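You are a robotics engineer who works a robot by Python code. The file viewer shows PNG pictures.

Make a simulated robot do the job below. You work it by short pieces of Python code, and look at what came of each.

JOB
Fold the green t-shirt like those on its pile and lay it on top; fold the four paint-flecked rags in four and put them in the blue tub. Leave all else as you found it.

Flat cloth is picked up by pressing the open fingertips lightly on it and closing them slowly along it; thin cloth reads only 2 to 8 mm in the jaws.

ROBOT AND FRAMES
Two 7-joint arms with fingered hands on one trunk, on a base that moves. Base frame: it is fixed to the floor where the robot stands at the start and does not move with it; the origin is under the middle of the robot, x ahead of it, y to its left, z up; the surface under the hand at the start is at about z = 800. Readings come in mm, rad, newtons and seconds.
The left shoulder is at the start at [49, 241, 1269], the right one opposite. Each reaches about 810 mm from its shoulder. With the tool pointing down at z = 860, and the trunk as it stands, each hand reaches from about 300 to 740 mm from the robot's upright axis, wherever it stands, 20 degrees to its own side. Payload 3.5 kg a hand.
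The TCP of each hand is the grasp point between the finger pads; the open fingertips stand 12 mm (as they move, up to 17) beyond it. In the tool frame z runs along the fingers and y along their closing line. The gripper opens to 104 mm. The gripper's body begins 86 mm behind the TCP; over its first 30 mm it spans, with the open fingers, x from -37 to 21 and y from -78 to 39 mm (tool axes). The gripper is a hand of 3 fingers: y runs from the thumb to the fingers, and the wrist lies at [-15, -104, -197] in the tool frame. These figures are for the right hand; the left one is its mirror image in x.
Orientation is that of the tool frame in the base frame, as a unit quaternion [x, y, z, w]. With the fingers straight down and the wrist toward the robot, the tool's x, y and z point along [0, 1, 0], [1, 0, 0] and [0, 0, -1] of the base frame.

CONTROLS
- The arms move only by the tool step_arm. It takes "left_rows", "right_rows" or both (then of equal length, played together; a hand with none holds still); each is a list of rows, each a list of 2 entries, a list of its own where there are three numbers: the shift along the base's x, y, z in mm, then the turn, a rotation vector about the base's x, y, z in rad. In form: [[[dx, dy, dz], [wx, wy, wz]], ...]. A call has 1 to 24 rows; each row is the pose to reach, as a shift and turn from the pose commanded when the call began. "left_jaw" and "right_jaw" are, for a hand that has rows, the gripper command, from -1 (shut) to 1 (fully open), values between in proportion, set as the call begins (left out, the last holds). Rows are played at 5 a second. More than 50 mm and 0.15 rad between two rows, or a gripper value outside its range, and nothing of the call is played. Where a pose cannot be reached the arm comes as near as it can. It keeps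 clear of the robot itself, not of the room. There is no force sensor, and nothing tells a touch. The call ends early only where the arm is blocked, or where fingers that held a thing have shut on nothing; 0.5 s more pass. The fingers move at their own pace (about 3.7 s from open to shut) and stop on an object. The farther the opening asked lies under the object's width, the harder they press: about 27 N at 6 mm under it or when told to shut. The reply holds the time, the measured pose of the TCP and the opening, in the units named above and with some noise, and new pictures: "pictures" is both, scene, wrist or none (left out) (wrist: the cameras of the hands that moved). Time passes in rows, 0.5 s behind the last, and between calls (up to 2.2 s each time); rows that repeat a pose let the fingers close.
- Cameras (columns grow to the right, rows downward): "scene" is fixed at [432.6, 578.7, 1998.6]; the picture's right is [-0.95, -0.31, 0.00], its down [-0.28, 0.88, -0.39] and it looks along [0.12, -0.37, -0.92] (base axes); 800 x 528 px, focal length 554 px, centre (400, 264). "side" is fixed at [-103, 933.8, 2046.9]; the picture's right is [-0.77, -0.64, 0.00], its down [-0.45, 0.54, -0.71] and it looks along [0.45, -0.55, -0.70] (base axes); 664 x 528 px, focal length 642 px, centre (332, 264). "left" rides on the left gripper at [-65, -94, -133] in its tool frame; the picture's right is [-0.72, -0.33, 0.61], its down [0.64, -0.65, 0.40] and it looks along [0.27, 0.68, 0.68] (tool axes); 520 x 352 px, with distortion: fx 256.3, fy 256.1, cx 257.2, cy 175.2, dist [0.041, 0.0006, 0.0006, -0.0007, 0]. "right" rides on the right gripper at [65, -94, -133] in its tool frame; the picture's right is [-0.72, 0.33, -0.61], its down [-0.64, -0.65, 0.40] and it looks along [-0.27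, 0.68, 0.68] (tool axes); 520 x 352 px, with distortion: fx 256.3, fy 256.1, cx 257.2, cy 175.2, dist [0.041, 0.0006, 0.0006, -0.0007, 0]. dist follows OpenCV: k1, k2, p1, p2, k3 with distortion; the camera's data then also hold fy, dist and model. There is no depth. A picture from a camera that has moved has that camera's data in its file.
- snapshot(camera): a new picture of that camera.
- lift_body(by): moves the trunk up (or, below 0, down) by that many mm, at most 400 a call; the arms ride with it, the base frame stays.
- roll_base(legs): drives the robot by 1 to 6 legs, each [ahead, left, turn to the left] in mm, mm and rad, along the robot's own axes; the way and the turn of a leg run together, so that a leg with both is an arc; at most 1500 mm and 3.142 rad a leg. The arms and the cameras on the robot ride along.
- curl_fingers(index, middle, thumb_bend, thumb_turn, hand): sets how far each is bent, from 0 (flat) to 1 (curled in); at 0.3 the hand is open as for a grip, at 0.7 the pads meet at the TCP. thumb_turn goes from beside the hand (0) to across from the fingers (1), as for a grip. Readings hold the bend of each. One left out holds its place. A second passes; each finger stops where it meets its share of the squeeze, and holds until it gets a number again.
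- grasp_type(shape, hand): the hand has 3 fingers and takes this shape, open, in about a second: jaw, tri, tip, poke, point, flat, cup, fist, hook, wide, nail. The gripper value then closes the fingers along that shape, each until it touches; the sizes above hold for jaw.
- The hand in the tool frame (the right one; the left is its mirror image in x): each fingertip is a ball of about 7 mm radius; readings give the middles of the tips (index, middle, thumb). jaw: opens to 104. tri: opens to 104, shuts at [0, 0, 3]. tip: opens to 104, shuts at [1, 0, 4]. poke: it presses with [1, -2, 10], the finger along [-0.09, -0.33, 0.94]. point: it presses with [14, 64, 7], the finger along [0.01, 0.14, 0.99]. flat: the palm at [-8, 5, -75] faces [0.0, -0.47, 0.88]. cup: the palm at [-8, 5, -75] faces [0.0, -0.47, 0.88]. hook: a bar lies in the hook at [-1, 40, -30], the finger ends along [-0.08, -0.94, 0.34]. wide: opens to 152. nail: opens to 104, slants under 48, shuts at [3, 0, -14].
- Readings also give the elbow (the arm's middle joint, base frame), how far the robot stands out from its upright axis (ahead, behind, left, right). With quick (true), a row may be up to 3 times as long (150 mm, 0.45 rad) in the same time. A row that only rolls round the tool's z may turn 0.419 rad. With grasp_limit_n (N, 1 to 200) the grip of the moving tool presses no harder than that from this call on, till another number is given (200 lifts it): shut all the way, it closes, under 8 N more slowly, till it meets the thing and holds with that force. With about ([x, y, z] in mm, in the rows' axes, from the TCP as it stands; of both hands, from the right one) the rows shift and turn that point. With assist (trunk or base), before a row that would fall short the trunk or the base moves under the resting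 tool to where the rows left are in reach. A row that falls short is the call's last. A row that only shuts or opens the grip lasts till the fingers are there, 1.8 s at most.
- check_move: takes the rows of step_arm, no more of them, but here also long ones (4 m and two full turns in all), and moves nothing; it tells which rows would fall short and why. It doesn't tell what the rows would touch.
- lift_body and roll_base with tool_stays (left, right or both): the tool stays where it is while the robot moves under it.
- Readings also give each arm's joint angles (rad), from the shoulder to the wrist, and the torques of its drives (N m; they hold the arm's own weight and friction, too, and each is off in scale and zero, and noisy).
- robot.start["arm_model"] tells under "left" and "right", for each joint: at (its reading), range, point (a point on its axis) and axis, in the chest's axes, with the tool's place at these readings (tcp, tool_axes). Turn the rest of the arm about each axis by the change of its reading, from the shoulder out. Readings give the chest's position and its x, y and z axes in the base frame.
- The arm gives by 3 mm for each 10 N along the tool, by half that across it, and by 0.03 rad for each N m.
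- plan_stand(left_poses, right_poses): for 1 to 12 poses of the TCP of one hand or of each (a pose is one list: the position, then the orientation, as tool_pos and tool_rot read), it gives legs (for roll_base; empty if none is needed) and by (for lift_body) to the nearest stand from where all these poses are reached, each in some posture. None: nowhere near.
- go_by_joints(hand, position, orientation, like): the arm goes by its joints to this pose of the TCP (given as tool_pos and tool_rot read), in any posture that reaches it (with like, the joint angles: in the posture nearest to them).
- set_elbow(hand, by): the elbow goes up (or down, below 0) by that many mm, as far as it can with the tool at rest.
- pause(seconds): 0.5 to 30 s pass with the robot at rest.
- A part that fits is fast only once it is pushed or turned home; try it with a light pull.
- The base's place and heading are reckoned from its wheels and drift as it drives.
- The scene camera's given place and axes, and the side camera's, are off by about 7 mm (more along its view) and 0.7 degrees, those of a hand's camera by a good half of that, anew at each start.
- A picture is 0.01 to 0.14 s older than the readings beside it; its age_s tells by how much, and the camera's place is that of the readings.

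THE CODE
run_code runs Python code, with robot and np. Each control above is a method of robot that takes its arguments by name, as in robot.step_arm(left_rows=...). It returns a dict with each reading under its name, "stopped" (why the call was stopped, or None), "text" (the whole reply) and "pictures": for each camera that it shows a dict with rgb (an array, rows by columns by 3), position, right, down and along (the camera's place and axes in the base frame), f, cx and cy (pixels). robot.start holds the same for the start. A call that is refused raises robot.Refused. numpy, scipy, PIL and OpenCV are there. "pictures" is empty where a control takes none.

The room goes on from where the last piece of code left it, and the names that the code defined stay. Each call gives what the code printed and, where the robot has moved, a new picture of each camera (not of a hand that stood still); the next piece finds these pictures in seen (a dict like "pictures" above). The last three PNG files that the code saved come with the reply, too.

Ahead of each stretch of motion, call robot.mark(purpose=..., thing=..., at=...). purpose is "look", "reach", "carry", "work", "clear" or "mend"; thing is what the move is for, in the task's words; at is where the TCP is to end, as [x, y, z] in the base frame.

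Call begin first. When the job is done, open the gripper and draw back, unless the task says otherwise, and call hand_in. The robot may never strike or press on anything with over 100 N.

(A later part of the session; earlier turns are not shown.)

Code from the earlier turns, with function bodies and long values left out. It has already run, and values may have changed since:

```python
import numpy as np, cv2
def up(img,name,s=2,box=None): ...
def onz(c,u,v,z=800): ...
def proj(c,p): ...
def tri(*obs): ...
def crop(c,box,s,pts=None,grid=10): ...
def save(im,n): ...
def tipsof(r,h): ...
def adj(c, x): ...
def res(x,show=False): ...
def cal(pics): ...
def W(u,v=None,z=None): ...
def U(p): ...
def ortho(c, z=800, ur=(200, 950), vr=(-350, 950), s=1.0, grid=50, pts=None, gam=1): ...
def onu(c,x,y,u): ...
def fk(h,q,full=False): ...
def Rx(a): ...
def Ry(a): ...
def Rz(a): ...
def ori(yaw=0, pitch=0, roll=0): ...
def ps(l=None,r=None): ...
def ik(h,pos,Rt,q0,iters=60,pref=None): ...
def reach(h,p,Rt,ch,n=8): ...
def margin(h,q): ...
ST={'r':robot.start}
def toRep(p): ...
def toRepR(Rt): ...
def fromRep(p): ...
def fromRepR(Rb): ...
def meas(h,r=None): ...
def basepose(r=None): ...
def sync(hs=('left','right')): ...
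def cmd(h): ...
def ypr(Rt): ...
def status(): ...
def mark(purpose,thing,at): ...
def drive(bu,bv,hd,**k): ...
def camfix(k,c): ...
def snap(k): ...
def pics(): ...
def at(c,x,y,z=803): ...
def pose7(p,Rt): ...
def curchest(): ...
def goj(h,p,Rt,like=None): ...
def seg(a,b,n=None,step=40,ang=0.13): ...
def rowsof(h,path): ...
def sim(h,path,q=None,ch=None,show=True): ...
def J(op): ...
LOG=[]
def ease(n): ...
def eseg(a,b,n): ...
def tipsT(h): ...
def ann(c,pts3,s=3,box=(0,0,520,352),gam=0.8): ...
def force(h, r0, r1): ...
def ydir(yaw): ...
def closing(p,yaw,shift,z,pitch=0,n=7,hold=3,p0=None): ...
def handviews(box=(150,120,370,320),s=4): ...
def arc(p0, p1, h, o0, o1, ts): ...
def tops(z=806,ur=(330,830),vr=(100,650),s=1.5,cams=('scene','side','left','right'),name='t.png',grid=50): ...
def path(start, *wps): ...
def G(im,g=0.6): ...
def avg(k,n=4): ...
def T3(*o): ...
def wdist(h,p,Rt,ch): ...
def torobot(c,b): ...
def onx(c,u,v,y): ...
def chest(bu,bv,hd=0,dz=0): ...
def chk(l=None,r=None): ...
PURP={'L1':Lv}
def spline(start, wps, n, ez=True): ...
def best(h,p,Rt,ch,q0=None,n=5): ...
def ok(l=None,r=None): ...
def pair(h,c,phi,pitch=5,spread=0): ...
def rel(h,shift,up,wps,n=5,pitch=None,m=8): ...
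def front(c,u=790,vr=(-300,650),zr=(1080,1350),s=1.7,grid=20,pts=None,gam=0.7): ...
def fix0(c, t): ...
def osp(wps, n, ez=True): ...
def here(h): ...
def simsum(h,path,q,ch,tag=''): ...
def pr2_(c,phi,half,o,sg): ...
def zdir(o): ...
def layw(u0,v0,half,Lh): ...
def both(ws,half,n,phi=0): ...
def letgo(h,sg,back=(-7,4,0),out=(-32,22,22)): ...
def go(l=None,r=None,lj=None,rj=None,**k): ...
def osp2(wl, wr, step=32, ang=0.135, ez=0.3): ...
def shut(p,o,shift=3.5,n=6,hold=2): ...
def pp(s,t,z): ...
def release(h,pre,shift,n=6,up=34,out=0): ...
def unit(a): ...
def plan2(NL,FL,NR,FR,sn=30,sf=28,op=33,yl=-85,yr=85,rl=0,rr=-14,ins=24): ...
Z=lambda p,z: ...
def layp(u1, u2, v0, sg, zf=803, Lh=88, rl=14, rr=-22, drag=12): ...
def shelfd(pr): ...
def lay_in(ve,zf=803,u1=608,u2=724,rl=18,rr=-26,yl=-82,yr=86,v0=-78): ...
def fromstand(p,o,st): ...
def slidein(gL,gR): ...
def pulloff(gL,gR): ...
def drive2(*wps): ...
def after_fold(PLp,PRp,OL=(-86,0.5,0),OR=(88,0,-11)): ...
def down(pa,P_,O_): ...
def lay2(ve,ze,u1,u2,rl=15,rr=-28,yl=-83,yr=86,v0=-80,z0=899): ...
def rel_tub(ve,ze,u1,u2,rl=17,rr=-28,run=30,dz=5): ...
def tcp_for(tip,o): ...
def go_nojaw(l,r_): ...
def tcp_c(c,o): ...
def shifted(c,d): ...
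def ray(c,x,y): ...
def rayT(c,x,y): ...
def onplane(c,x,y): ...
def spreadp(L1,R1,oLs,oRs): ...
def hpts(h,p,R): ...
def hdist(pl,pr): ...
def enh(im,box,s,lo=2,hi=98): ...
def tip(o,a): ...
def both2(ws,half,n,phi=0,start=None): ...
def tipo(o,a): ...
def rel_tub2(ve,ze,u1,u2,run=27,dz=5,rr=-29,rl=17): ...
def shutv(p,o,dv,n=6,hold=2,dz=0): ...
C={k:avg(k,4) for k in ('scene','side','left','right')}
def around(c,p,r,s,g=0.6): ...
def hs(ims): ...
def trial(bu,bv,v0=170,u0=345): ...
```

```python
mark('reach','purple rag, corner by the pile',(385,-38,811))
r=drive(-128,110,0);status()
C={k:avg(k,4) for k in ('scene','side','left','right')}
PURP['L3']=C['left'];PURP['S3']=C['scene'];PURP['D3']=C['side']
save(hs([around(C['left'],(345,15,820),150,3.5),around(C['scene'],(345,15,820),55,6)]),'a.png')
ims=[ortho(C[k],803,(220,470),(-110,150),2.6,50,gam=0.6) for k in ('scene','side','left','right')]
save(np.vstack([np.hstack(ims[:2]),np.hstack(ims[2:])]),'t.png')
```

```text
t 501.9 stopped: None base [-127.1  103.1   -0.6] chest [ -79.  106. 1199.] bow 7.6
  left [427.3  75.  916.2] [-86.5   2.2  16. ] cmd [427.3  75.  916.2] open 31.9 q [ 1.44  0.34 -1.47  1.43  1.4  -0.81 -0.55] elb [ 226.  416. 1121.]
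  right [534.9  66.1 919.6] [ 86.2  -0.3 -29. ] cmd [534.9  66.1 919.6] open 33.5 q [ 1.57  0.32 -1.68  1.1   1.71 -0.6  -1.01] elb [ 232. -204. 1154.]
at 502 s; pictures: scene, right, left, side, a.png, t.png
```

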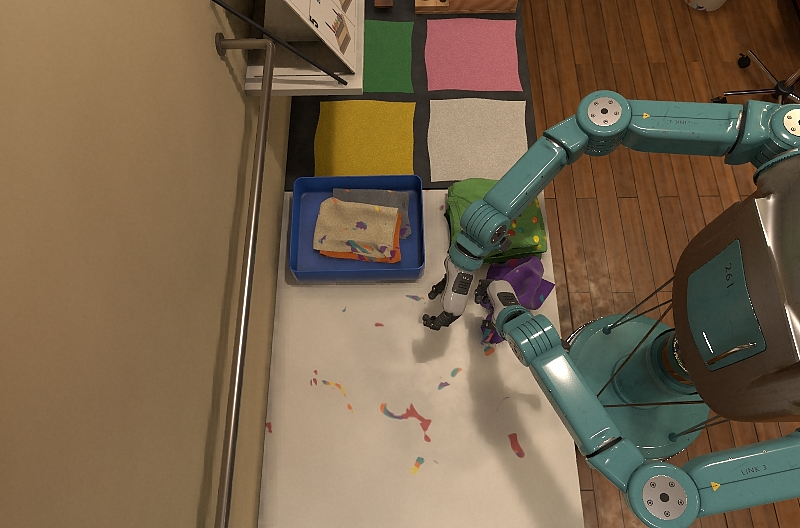

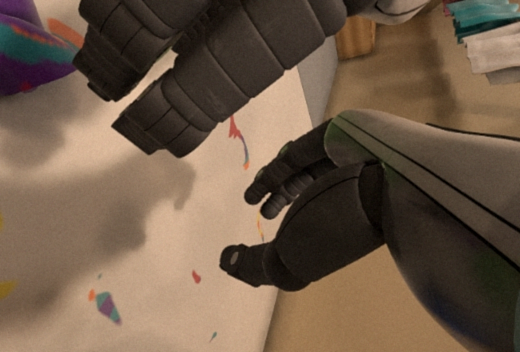

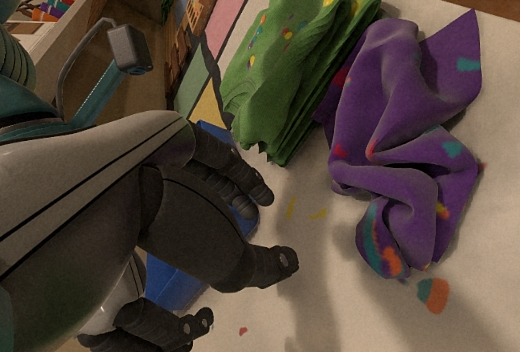

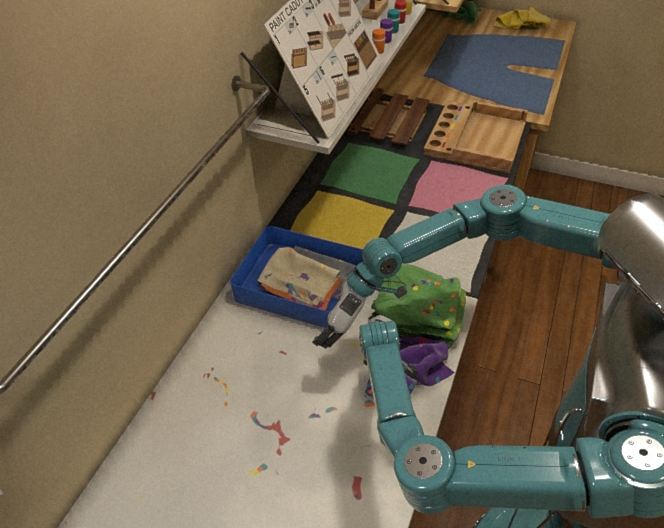

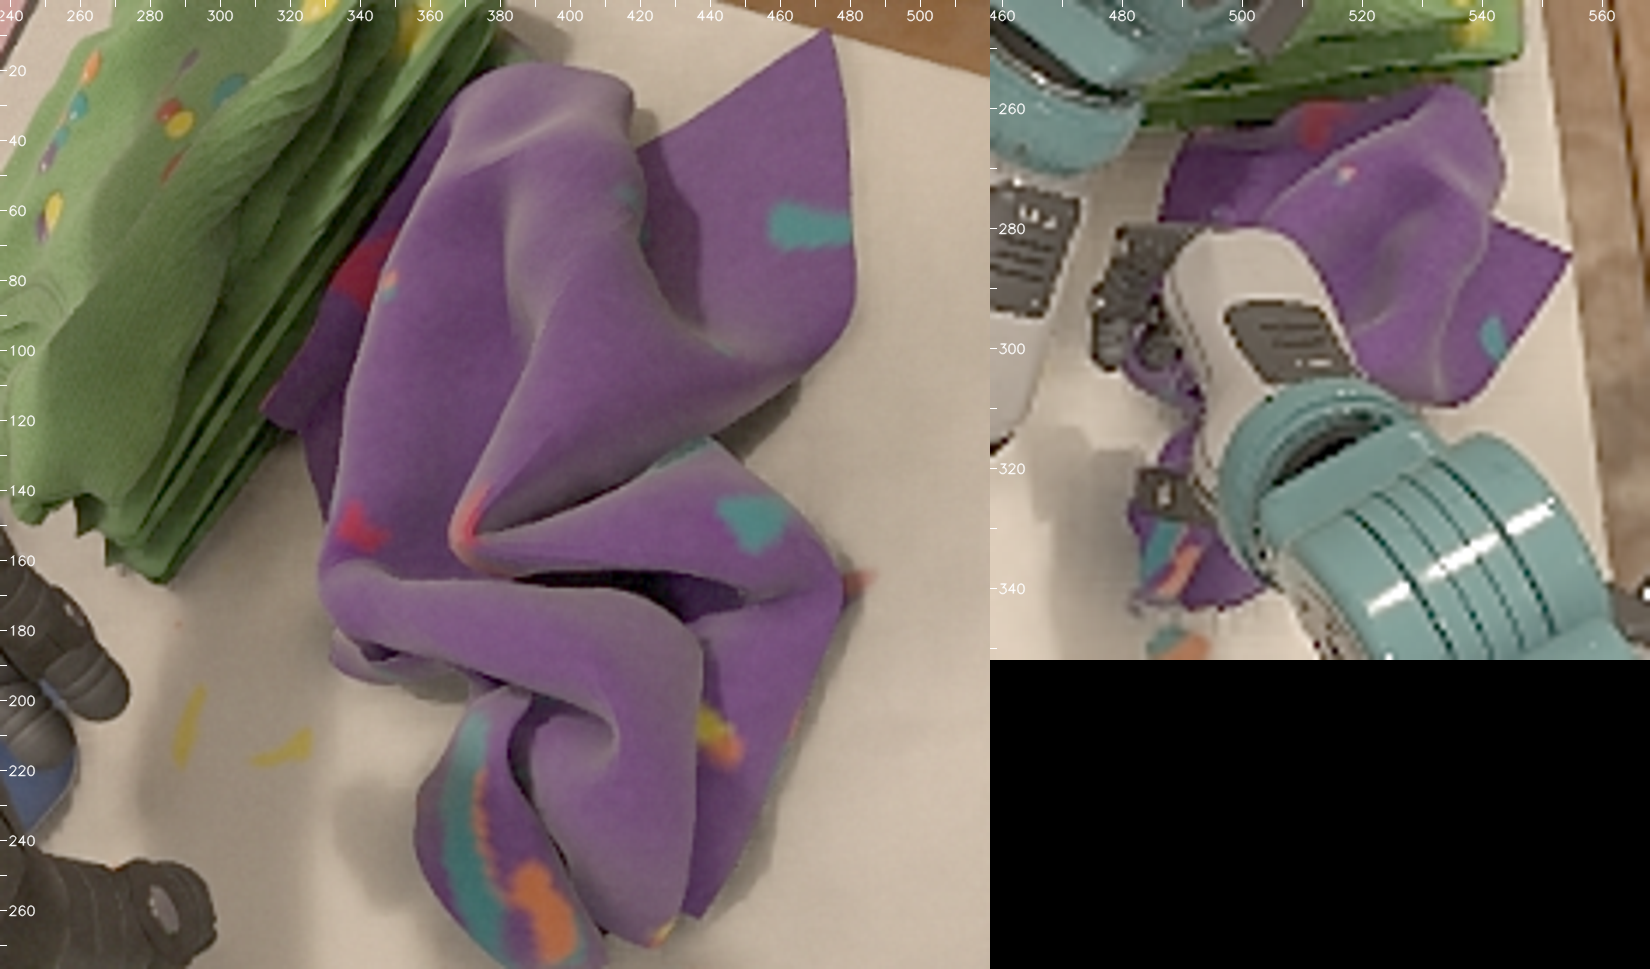

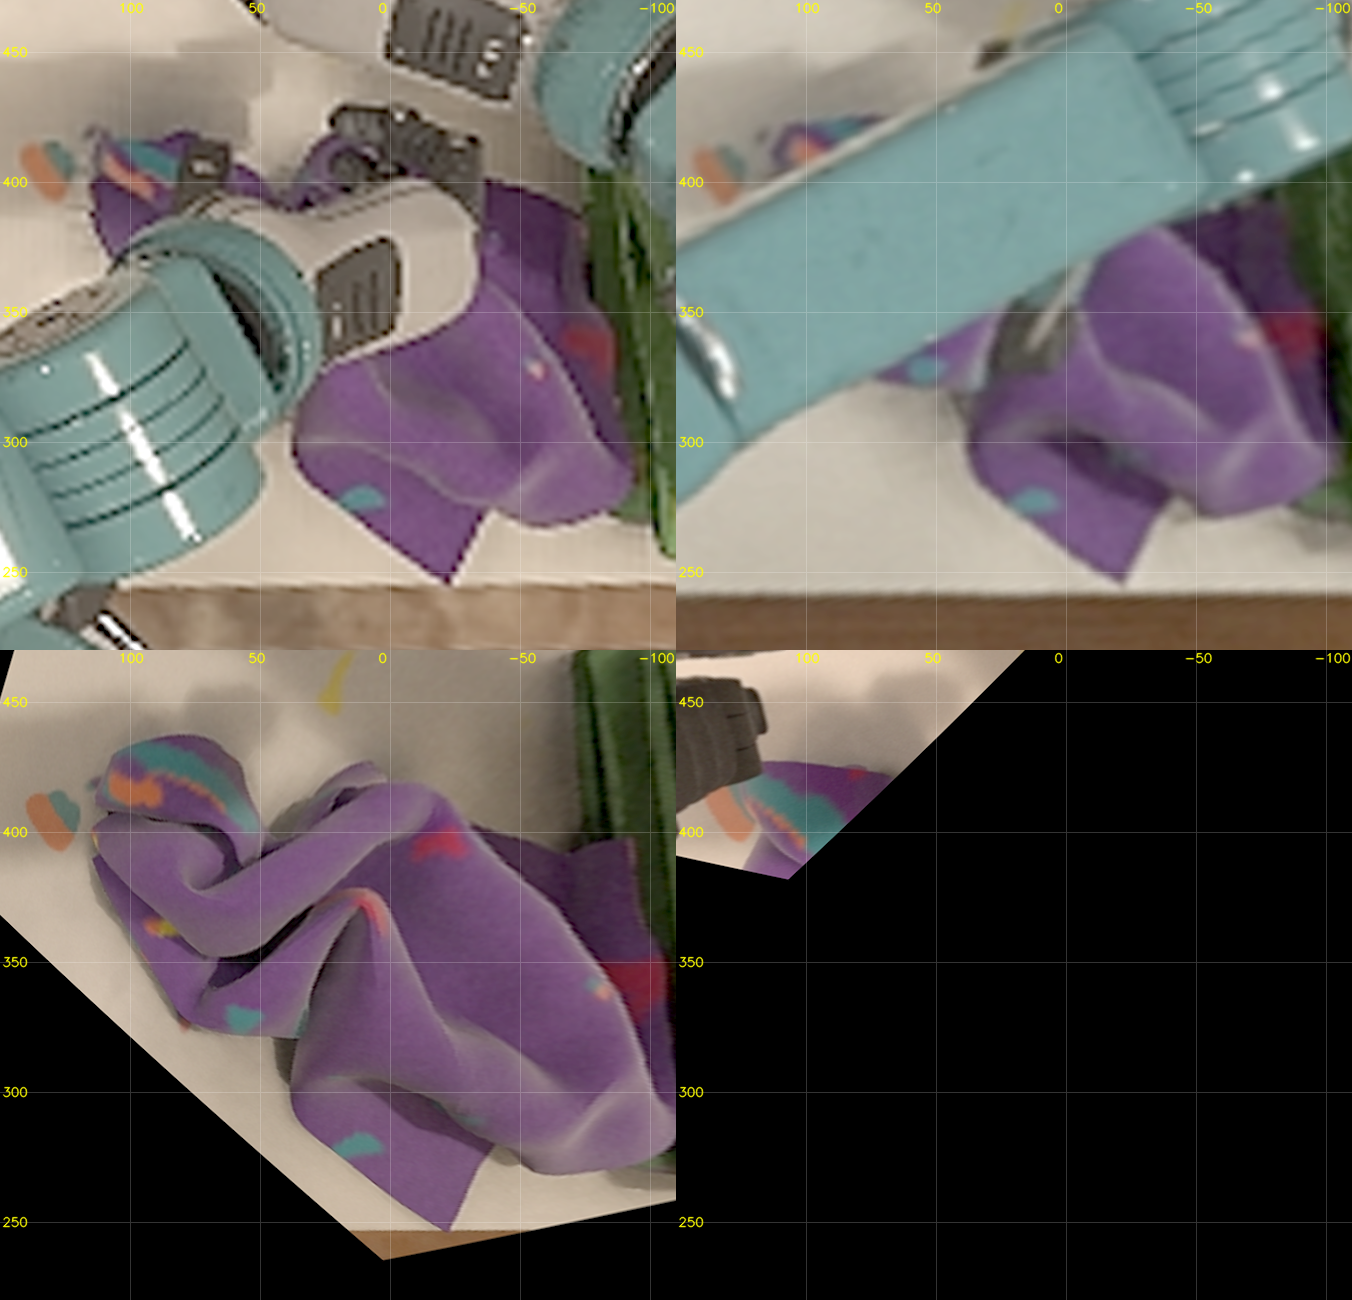

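```python
L2_,L3_,S3_,D3_=PURP['L2'],PURP['L3'],PURP['S3'],PURP['D3']
print('c3',T3((L3_,311.5,117),(L2_,409,150),(S3_,490,262.5)),T3((L3_,311.5,117),(L2_,409,150)))
print('bend',T3((L3_,324,122.5),(L2_,411.5,161)))
print('dot',T3((L3_,347.5,81),(L2_,487,167),(S3_,517.5,271)))
print('redspot',T3((L3_,340,151),(L2_,403,226),(S3_,497.5,293)))
print('redtip',T3((L3_,369,152),(L2_,428,270),(S3_,508,304)))
print('heart edge',T3((L3_,333,77),(L2_,468,138)))
print('c2',T3((L3_,473.5,8),(S3_,555,284.5),(D3_,454,372)))
print('teal',T3((L3_,469,65),(S3_,542,298),(D3_,437.5,379)))
print('anchor',at(L2_,412,199),at(L2_,389,207),at(L2_,425.5,184),'edge',at(L2_,380,220),at(L2_,400,182),at(L2_,411.5,161))
print('pile bottom',[at(L3_,x,y,801) for x,y in ((285,167),(300,147),(318,124))],[at(L2_,x,y,801) for x,y in ((345,158),(380,155),(405,153))])
save(hs([crop(G(L3_['rgb'],0.55),(210,0,400,180),5),crop(G(L2_['rgb'],0.55),(280,20,520,200),4)]),'a.png')
```

```text
c3 (array([391.7, -69.4, 820.5]), [1.6, 2.1, 1.4]) (array([389. , -63.2, 827.7]), [0.1, 0.1])
bend (array([388.9, -61.2, 809.3]), [1.5, 1.5])
dot (array([336.9, -40. , 840.8]), [0.2, 0.9, 1.0])
redspot (array([383.8,   9.8, 837.8]), [0.2, 0.2, 0.1])
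redtip (array([364.1,  38.9, 846.8]), [0.7, 0.7, 0.6])
heart edge (array([345.9, -66. , 836.6]), [2.7, 2.7])
c2 (array([246. , -22.1, 803.8]), [0.5, 0.6, 0.3])
teal (array([277.4,   8.8, 798.9]), [1.4, 0.7, 1.0])
anchor [387.9 -25.1 803. ] [405.9 -15.5 803. ] [378.7 -40.5 803. ] edge [412.2  -1.6 803. ] [399.4 -41.8 803. ] [392.  -64.3 803. ]
pile bottom [array([468.8, -72.1, 801. ]), array([433.9, -74.7, 801. ]), array([396.7, -76.4, 801. ])] [array([460.8, -71.5, 801. ]), array([422.4, -73.5, 801. ]), array([399. , -74.6, 801. ])]
at 502 s; pictures: a.png
```

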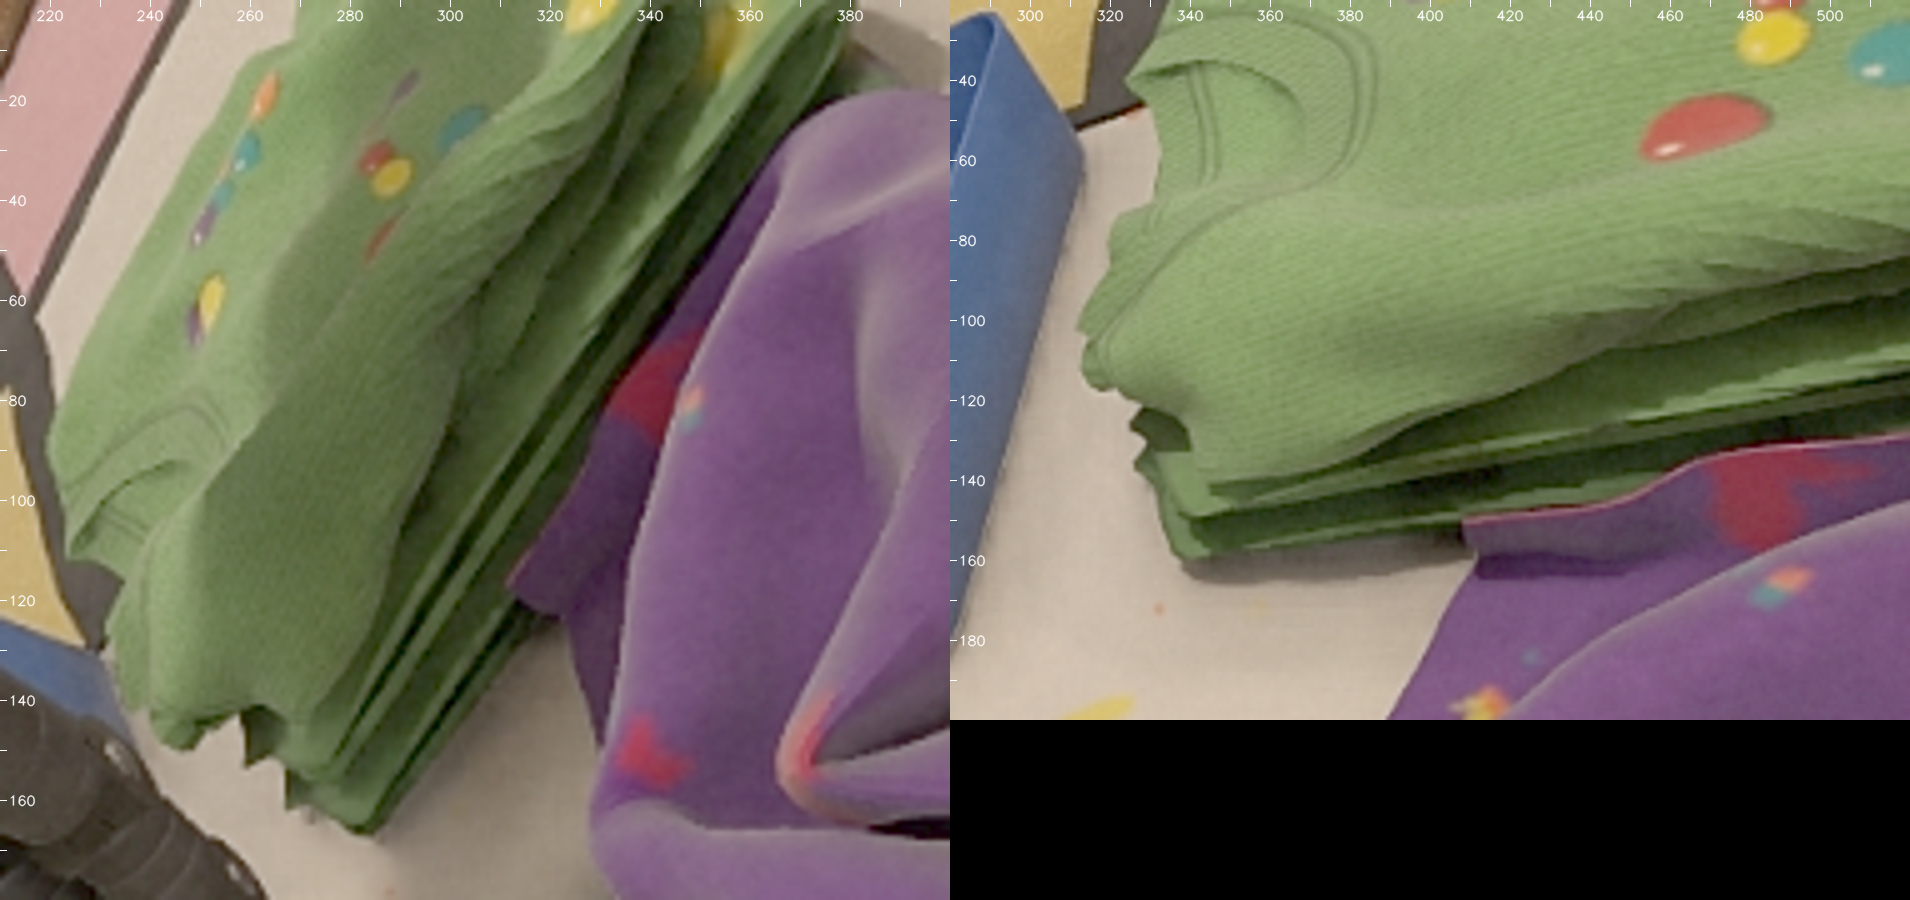

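```python
oD=(88,-9,-12);PD=np.array([391,-44,811.])
pl,pr=osp2([here('left'),([350,90,925],(-66,0,8)),([272,75,915],(-42,0,0))],
           [here('right'),([440,0,905],(87,-5,-19)),(PD+[2,2,45],oD)],step=26)
print(hdist(pl,pr));simsum('left',pl,None,curchest());simsum('right',pr+[(PD,ori(*oD))],None,curchest())
print(hpts('right',PD,ori(*oD)).round())
if ok(l=pl,r=pr):
    mark('reach','purple rag, edge by the pile',PD)
    go(l=pl,r=pr,lj=36,rj=4);status()
C={k:avg(k,3) for k in ('scene','side','left','right')}
ims=[ortho(C[k],803,(220,480),(-110,150),2.6,50,gam=0.6) for k in ('scene','side','left','right')]
save(np.vstack([np.hstack(ims[:2]),np.hstack(ims[2:])]),'t.png')
print((PD+np.array(ST['r']['right_fingertips'])@ori(*oD).T).round(1))
```

```text
[73, 64, 61, 65, 70, 78, 90, 103]
 left err 0 margin 0.4 at 7 / 8 [ 1.33  0.4  -1.5   2.12  0.7  -1.31  1.  ] end [ 1.33  0.4  -1.5   2.12  0.7  -1.31  1.  ] elbow zmin [ 212.  435. 1092.]
 right err 0 margin 0.7 at 8 / 9 [ 1.51  0.66 -1.87  1.53  1.64 -0.66 -0.84] end [ 1.51  0.66 -1.87  1.53  1.64 -0.66 -0.84] elbow zmin [ 187. -300. 1138.]
[[ 391.  -44.  811.]
 [ 391.  -14.  811.]
 [ 389.  -73.  821.]
 [ 382.    8.  852.]
 [ 377.  -74.  875.]
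 [ 370.  -38.  909.]
 [ 368.  -75.  961.]
 [ 362. -115. 1021.]
 [ 297. -115.  941.]]
t 503.9 stopped: None base [-127.4  103.4   -0.6] chest [ -79.  106. 1199.] bow 7.6
  left [272.1  74.7 915. ] [-41.7   0.2  -0.1] cmd [272.  75. 915.] open 33.5 q [ 1.3   0.4  -1.48  2.12  0.68 -1.32  0.99] elb [ 209.  435. 1086.]
  right [392.5 -41.5 855.4] [ 87.8  -8.7 -12.2] cmd [393. -42. 856.] open 2.2 q [ 1.58  0.7  -1.83  1.61  1.65 -0.73 -0.79] elb [ 185. -309. 1159.]
[[386.4 -36.4 804.9]
 [403.8 -36.2 808.2]
 [391.4 -54.5 809.7]]
at 504 s; pictures: scene, right, left, side, t.png
```

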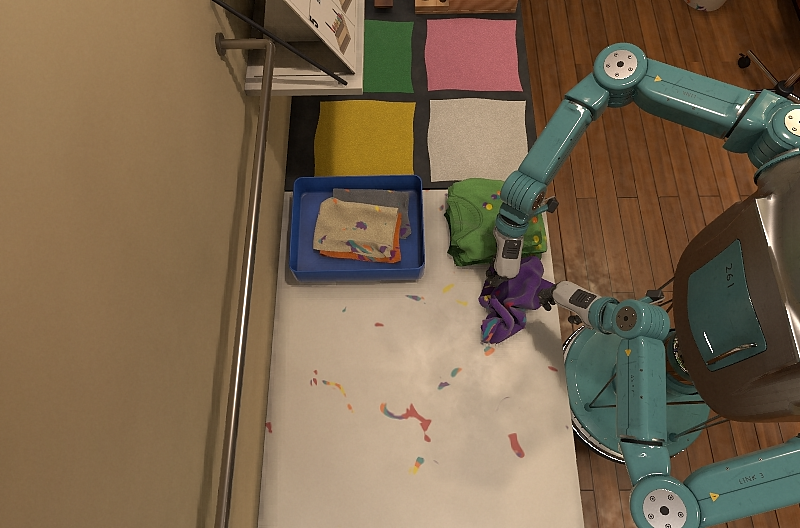

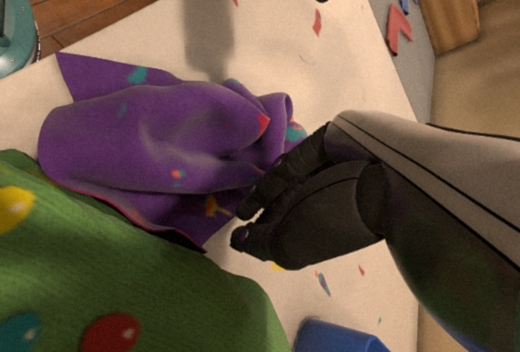

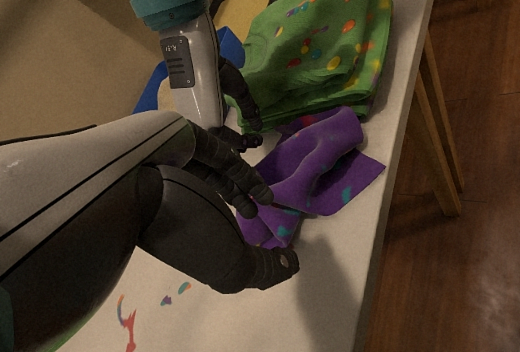

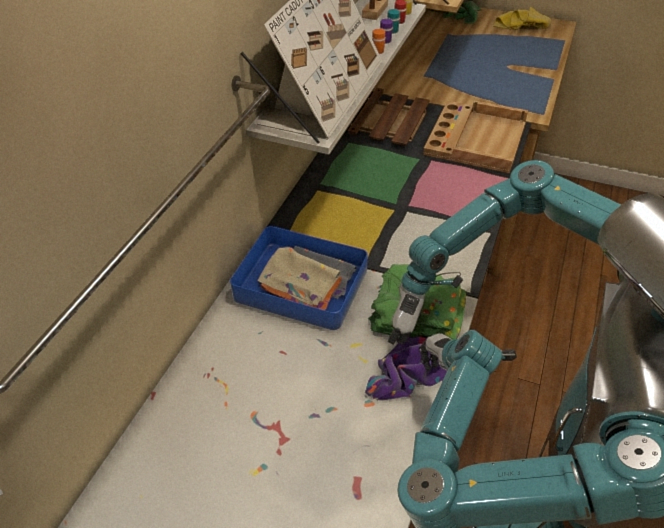

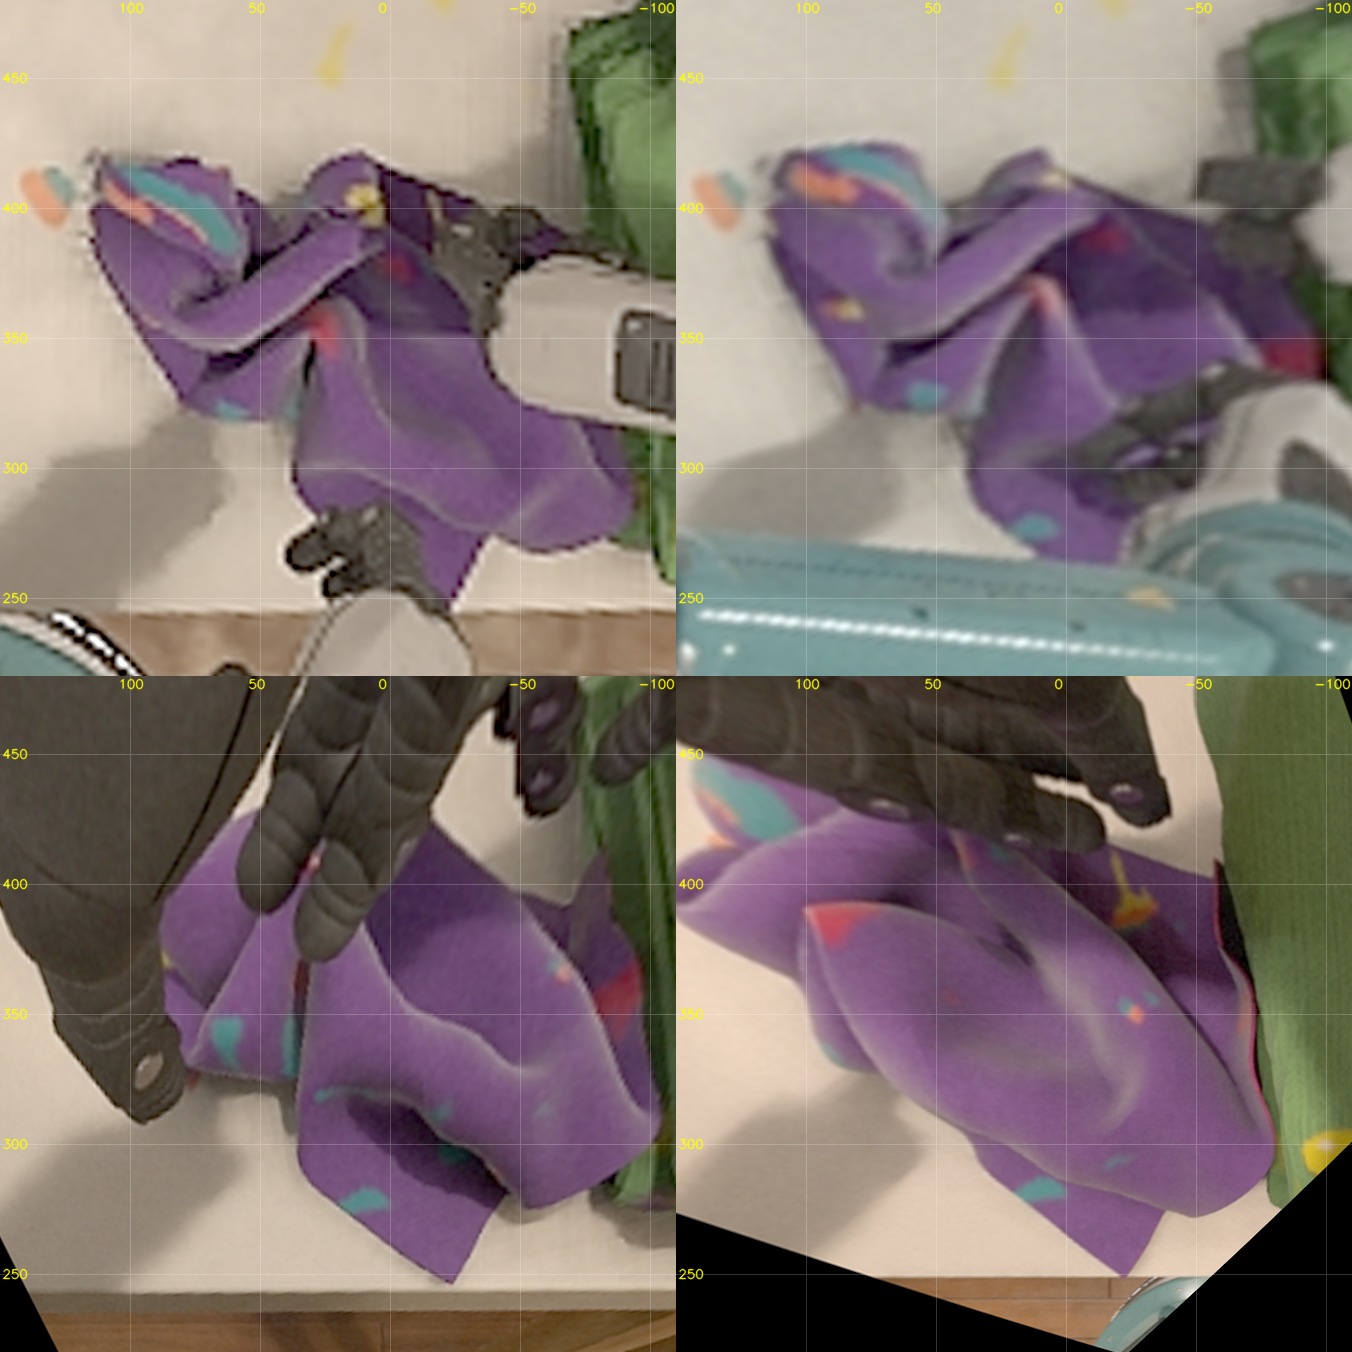

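```python
oD=(88,-17,-12);PD=np.array([390,-39,812.5])
print((PD+np.array(ST['r']['right_fingertips'])@ori(*oD).T).round(1),hpts('right',PD,ori(*oD)).round()[:6])
PE=PD+[56,42,0]
pr=path(cmd('right'),(PD+[0,0,12],ori(*oD),3),(PD,ori(*oD),2))+eseg((PD,ori(*oD)),(PE,ori(*oD)),8)
if ok(r=pr):
    mark('work','purple rag, draw its corner clear of the pile',PE)
    go(r=pr);status()
C={k:avg(k,3) for k in ('scene','side','left','right')}
ims=[ortho(C[k],803,(220,500),(-110,150),2.5,50,gam=0.6) for k in ('scene','side','left','right')]
save(np.vstack([np.hstack(ims[:2]),np.hstack(ims[2:])]),'t.png')
```

```text
[[385.3 -32.3 805.5]
 [402.7 -31.6 808.6]
 [390.4 -49.6 812.7]] [[390. -39. 812.]
 [390.  -9. 808.]
 [388. -66. 826.]
 [382.  19. 846.]
 [377. -60. 880.]
 [370. -19. 909.]]
t 506.8 stopped: None base [-127.4  103.4   -0.7] chest [ -80.  106. 1199.] bow 7.6
  left [271.6  74.7 915.1] [-41.8   0.2  -0.1] cmd [272.  75. 915.] open 33.5 q [ 1.3   0.4  -1.48  2.12  0.69 -1.32  0.99] elb [ 209.  435. 1086.]
  right [446.2   3.4 816.1] [ 87.9 -17.  -12.1] cmd [446.    3.  812.5] open 2.1 q [ 1.52  0.35 -1.83  1.17  1.66 -0.82 -0.85] elb [ 226. -214. 1135.]
at 507 s; pictures: scene, right, side, t.png
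```

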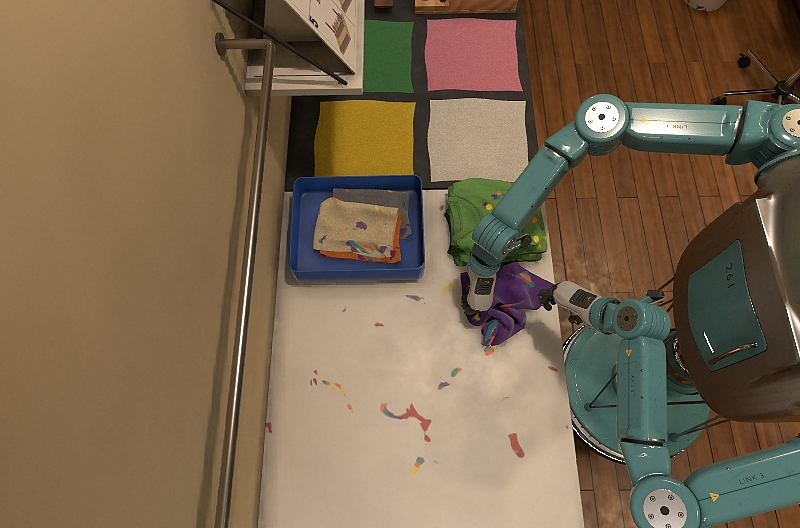

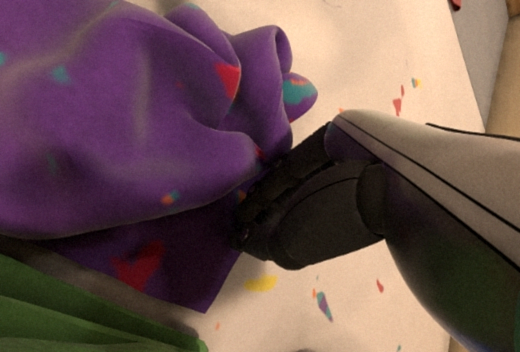

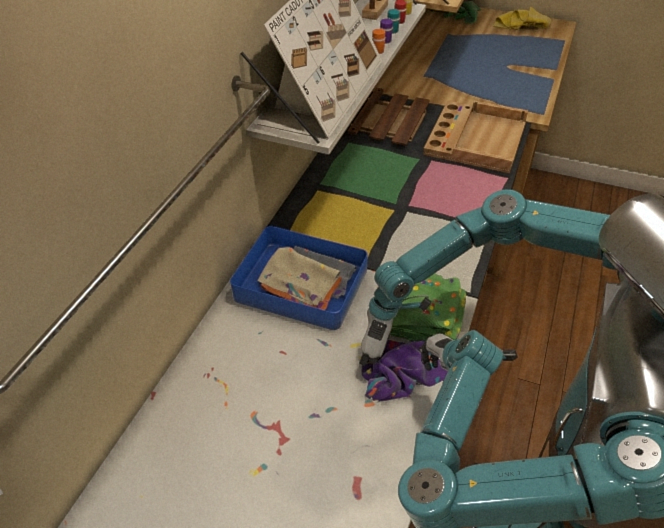

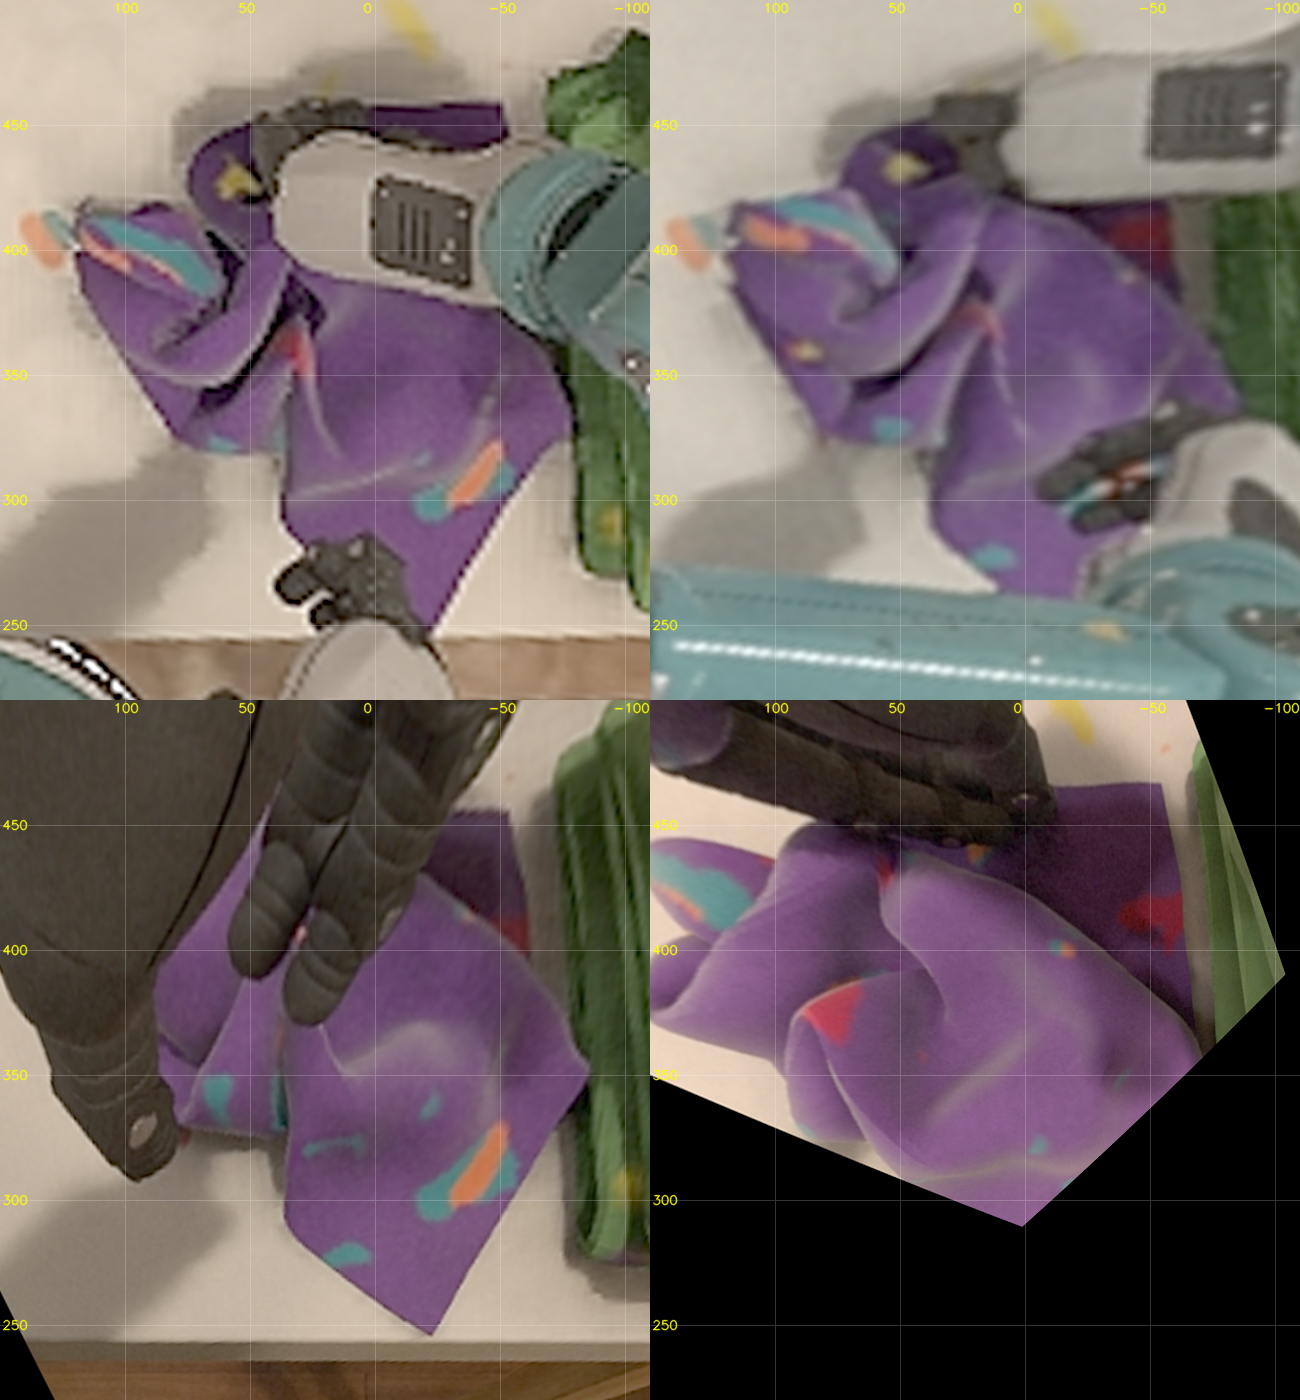

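```python
PF=PE+[13,45,1]
pr=eseg(cmd('right'),(PF,ori(*oD)),5)
oR=(89,6,-6);oL=(-33,3,0)
c3=np.array([473,-8,0.]);c2=np.array([246.5,-22.5,0.])
sL=unit(np.array([0.85,-0.52,0]));lL=unit(np.array([0.62,0.78,0]))
PR=c3+[-19,18,811];PL=c2+21*lL+18*sL+[0,0,811]
print(PL,PR)
ul,ur=osp2([here('left'),((here('left')[0]+Z(PL,850))/2+[0,0,8],(-37,2,0)),(Z(PL,845),oL)],[(PF,oD),(PF+[0,-6,24],(88,-11,-10)),(Z(PR,845),oR)],step=20)
print(hdist(ul,ur),len(ul))
if ok(l=[cmd('left')]*5+ul,r=pr+ur):
    go(r=pr)
    mark('reach','purple rag, two corners',PR)
    go(l=ul,r=ur,lj=38,rj=38);status()
C={k:avg(k,3) for k in ('scene','side','left','right')}
ims=[ortho(C[k],802,(220,500),(-110,150),2.5,50,gam=0.6) for k in ('scene','side','left','right')]
save(np.vstack([np.hstack(ims[:2]),np.hstack(ims[2:])]),'t.png')
```

```text
[274.92 -15.45 811.  ] [454.  10. 811.]
[72, 71, 76, 84, 95, 105] 6
t 510.2 stopped: None base [-127.4  103.4   -0.6] chest [ -79.  106. 1199.] bow 7.7
  left [274.7 -15.1 844.6] [-33.    2.9  -0. ] cmd [274.9 -15.5 845. ] open 35.6 q [ 1.16  0.07 -1.59  1.78  0.38 -1.33  1.19] elb [ 199.  339. 1037.]
  right [454.2   9.8 844.8] [89.2  6.  -6.2] cmd [454.  10. 845.] open 37.0 q [ 1.35  0.45 -1.49  1.03  2.04 -0.92 -1.31] elb [ 207. -241. 1100.]
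at 510 s; pictures: scene, right, left, side, t.png
```

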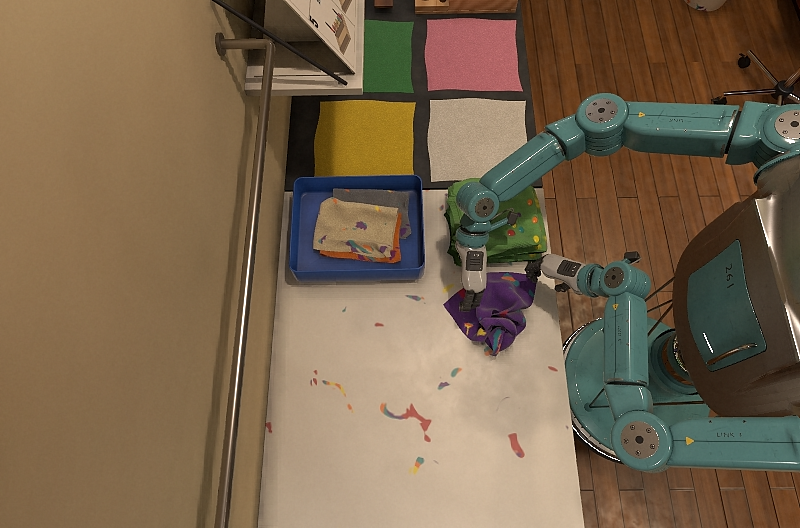

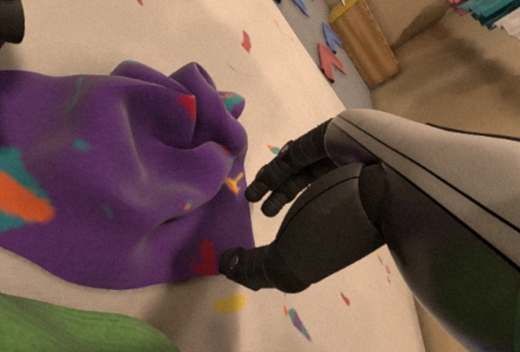

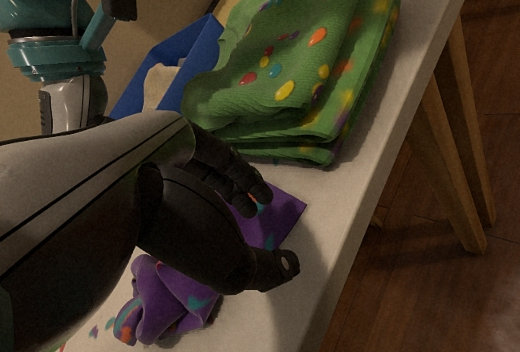

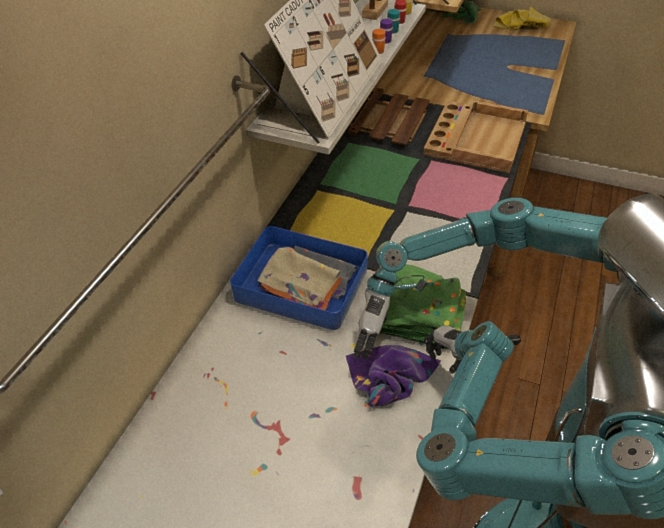

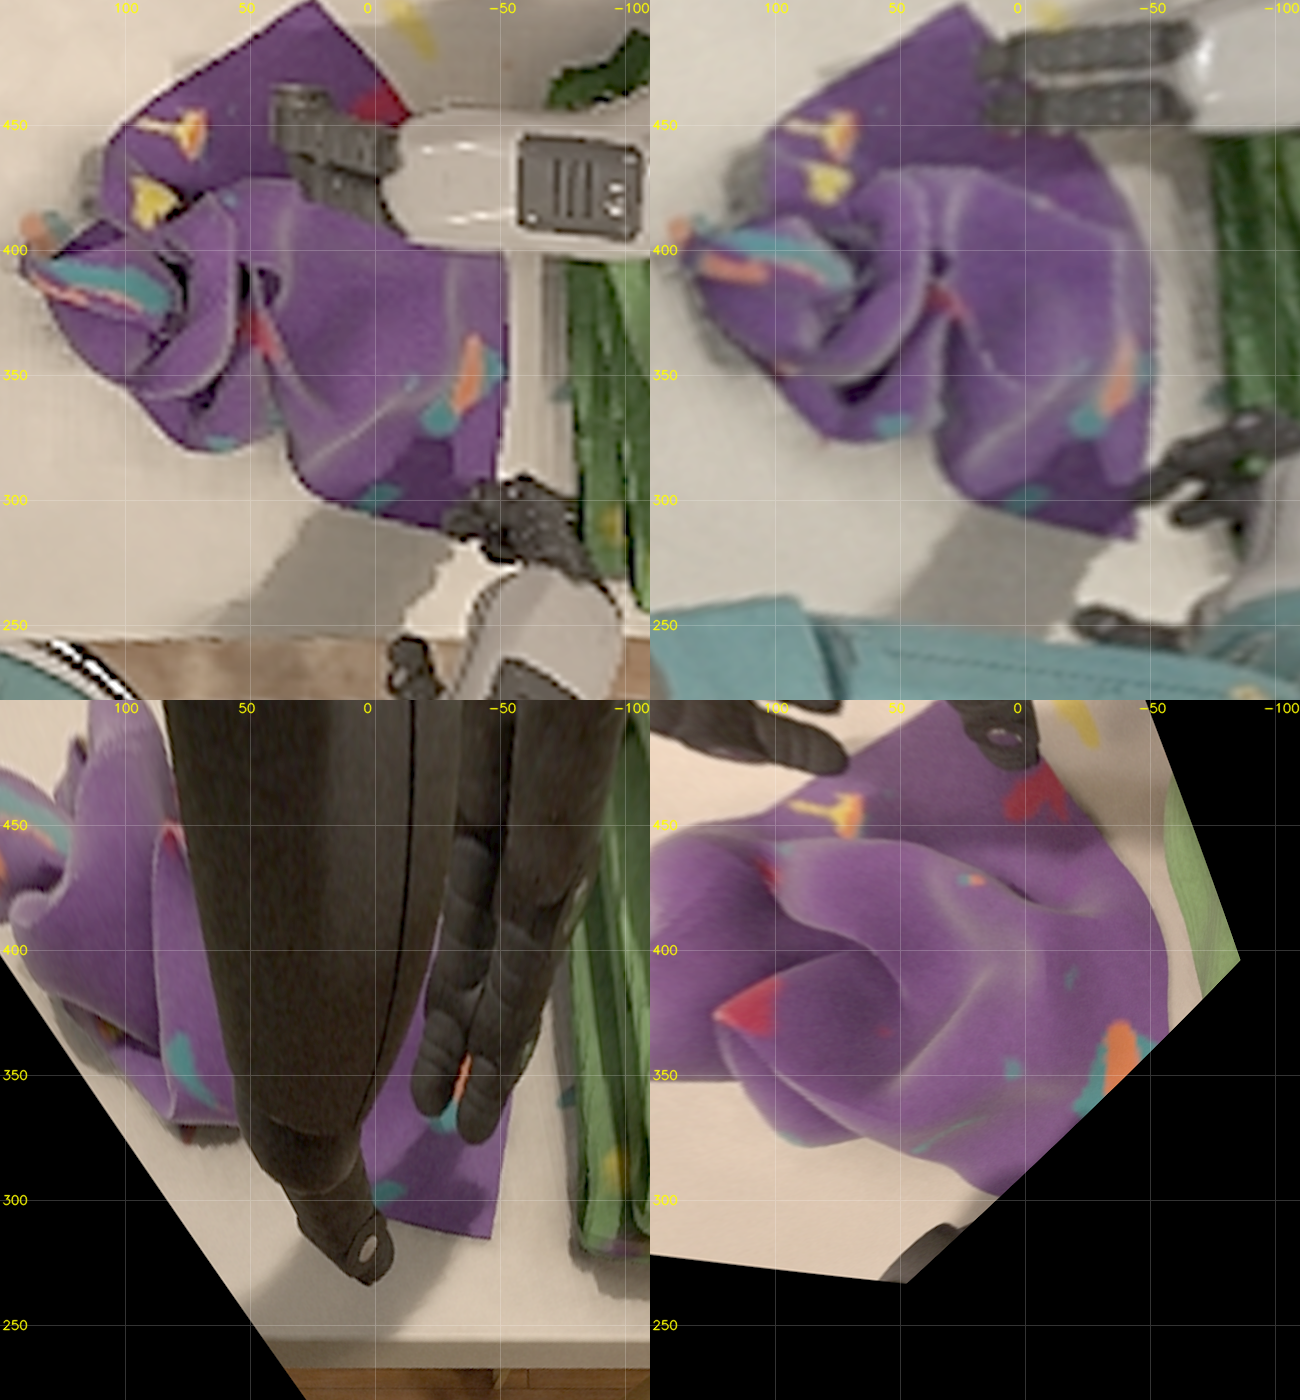

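```python
save(np.hstack([crop(G(C['scene']['rgb'],0.6),(435,260,555,365),6),crop(G(C['side']['rgb'],0.6),(335,325,455,430),6)]),'a.png')
print(T3((C['scene'],443.5,305),(C['side'],346.5,355.5)),at(C['left'],307,205,802))
def az(a): return np.array([np.cos(np.radians(a)),np.sin(np.radians(a)),0])
c3=np.array([502,25,0.]);c2=np.array([284.5,-46,0.])
oL=(-8,6,0);oR=(40,-3,17)
PL=c2+17*az(-6)+21*az(79)+[0,0,811];PR=c3+17*az(218)+24*az(127)+[0,0,811.5]
print(PL,PR)
for h,P_,o in (('left',PL,oL),('right',PR,oR)):
    print((P_+np.array(ST['r'][h+'_fingertips'])@ori(*o).T).round(1))
ul,ur=osp2([here('left'),(Z(PL,842),oL)],[here('right'),(Z(PR,842),oR)],step=20)
sl=down([ul[-1]],PL,oL)[1:];sr=down([ur[-1]],PR,oR)[1:]
cl=shut(PL,oL,17,7,2);cr=shut(PR,oR,-17,7,2)
print(len(ul),hdist(ul+sl+cl,ur+sr+cr))
simsum('left',ul+sl+cl,None,curchest());simsum('right',ur+sr+cr,None,curchest())
print(hpts('left',*cl[-1]).round(),hpts('right',*cr[-1]).round(),ok(l=ul+sl+cl,r=ur+sr+cr))
```

```text
(array([499.8,  24.5, 801.3]), [1.3, 1.3]) [284.1 -45.9 802. ]
[305.41 -27.16 811.  ] [474.16  33.7  811.5 ]
[[330.5 -36.9 810.1]
 [332.9 -19.1 809.2]
 [278.8 -23.8 805. ]]
[[489.7  56.1 808.1]
 [499.4  42.8 802.7]
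 [452.8  17.4 809.6]]
8 [100, 96, 94, 95, 98, 103, 107, 111, 111, 111, 111, 112, 112, 110, 107, 103, 98, 94, 89, 85, 85, 85]
 left err 0 margin 0.28 at 21 / 22 [ 1.06 -0.12 -1.58  1.44  0.18 -1.46  1.48] end [ 1.06 -0.12 -1.58  1.44  0.18 -1.46  1.48] elbow zmin [ 176.  284. 1014.]
 right err 0 margin 0.73 at 12 / 22 [ 1.39  0.33 -1.71  0.9   1.95 -0.67 -0.28] end [ 1.41  0.4  -1.74  1.02  1.92 -0.63 -0.22] elbow zmin [ 219. -207. 1103.]
[[322. -30. 811.]
 [351. -34. 819.]
 [292. -25. 813.]
 [361. -35. 865.]
 [277. -23. 866.]
 [302. -27. 909.]
 [254. -12. 949.]
 [202.   3. 996.]
 [207. -79. 933.]] [[ 461.   23.  812.]
 [ 485.   41.  815.]
 [ 439.    3.  818.]
 [ 507.   42.  857.]
 [ 444.  -14.  871.]
 [ 476.   -3.  908.]
 [ 457.  -46.  951.]
 [ 435.  -93. 1001.]
 [ 380.  -15.  962.]] True
at 510 s; pictures: scene, side, a.png
```

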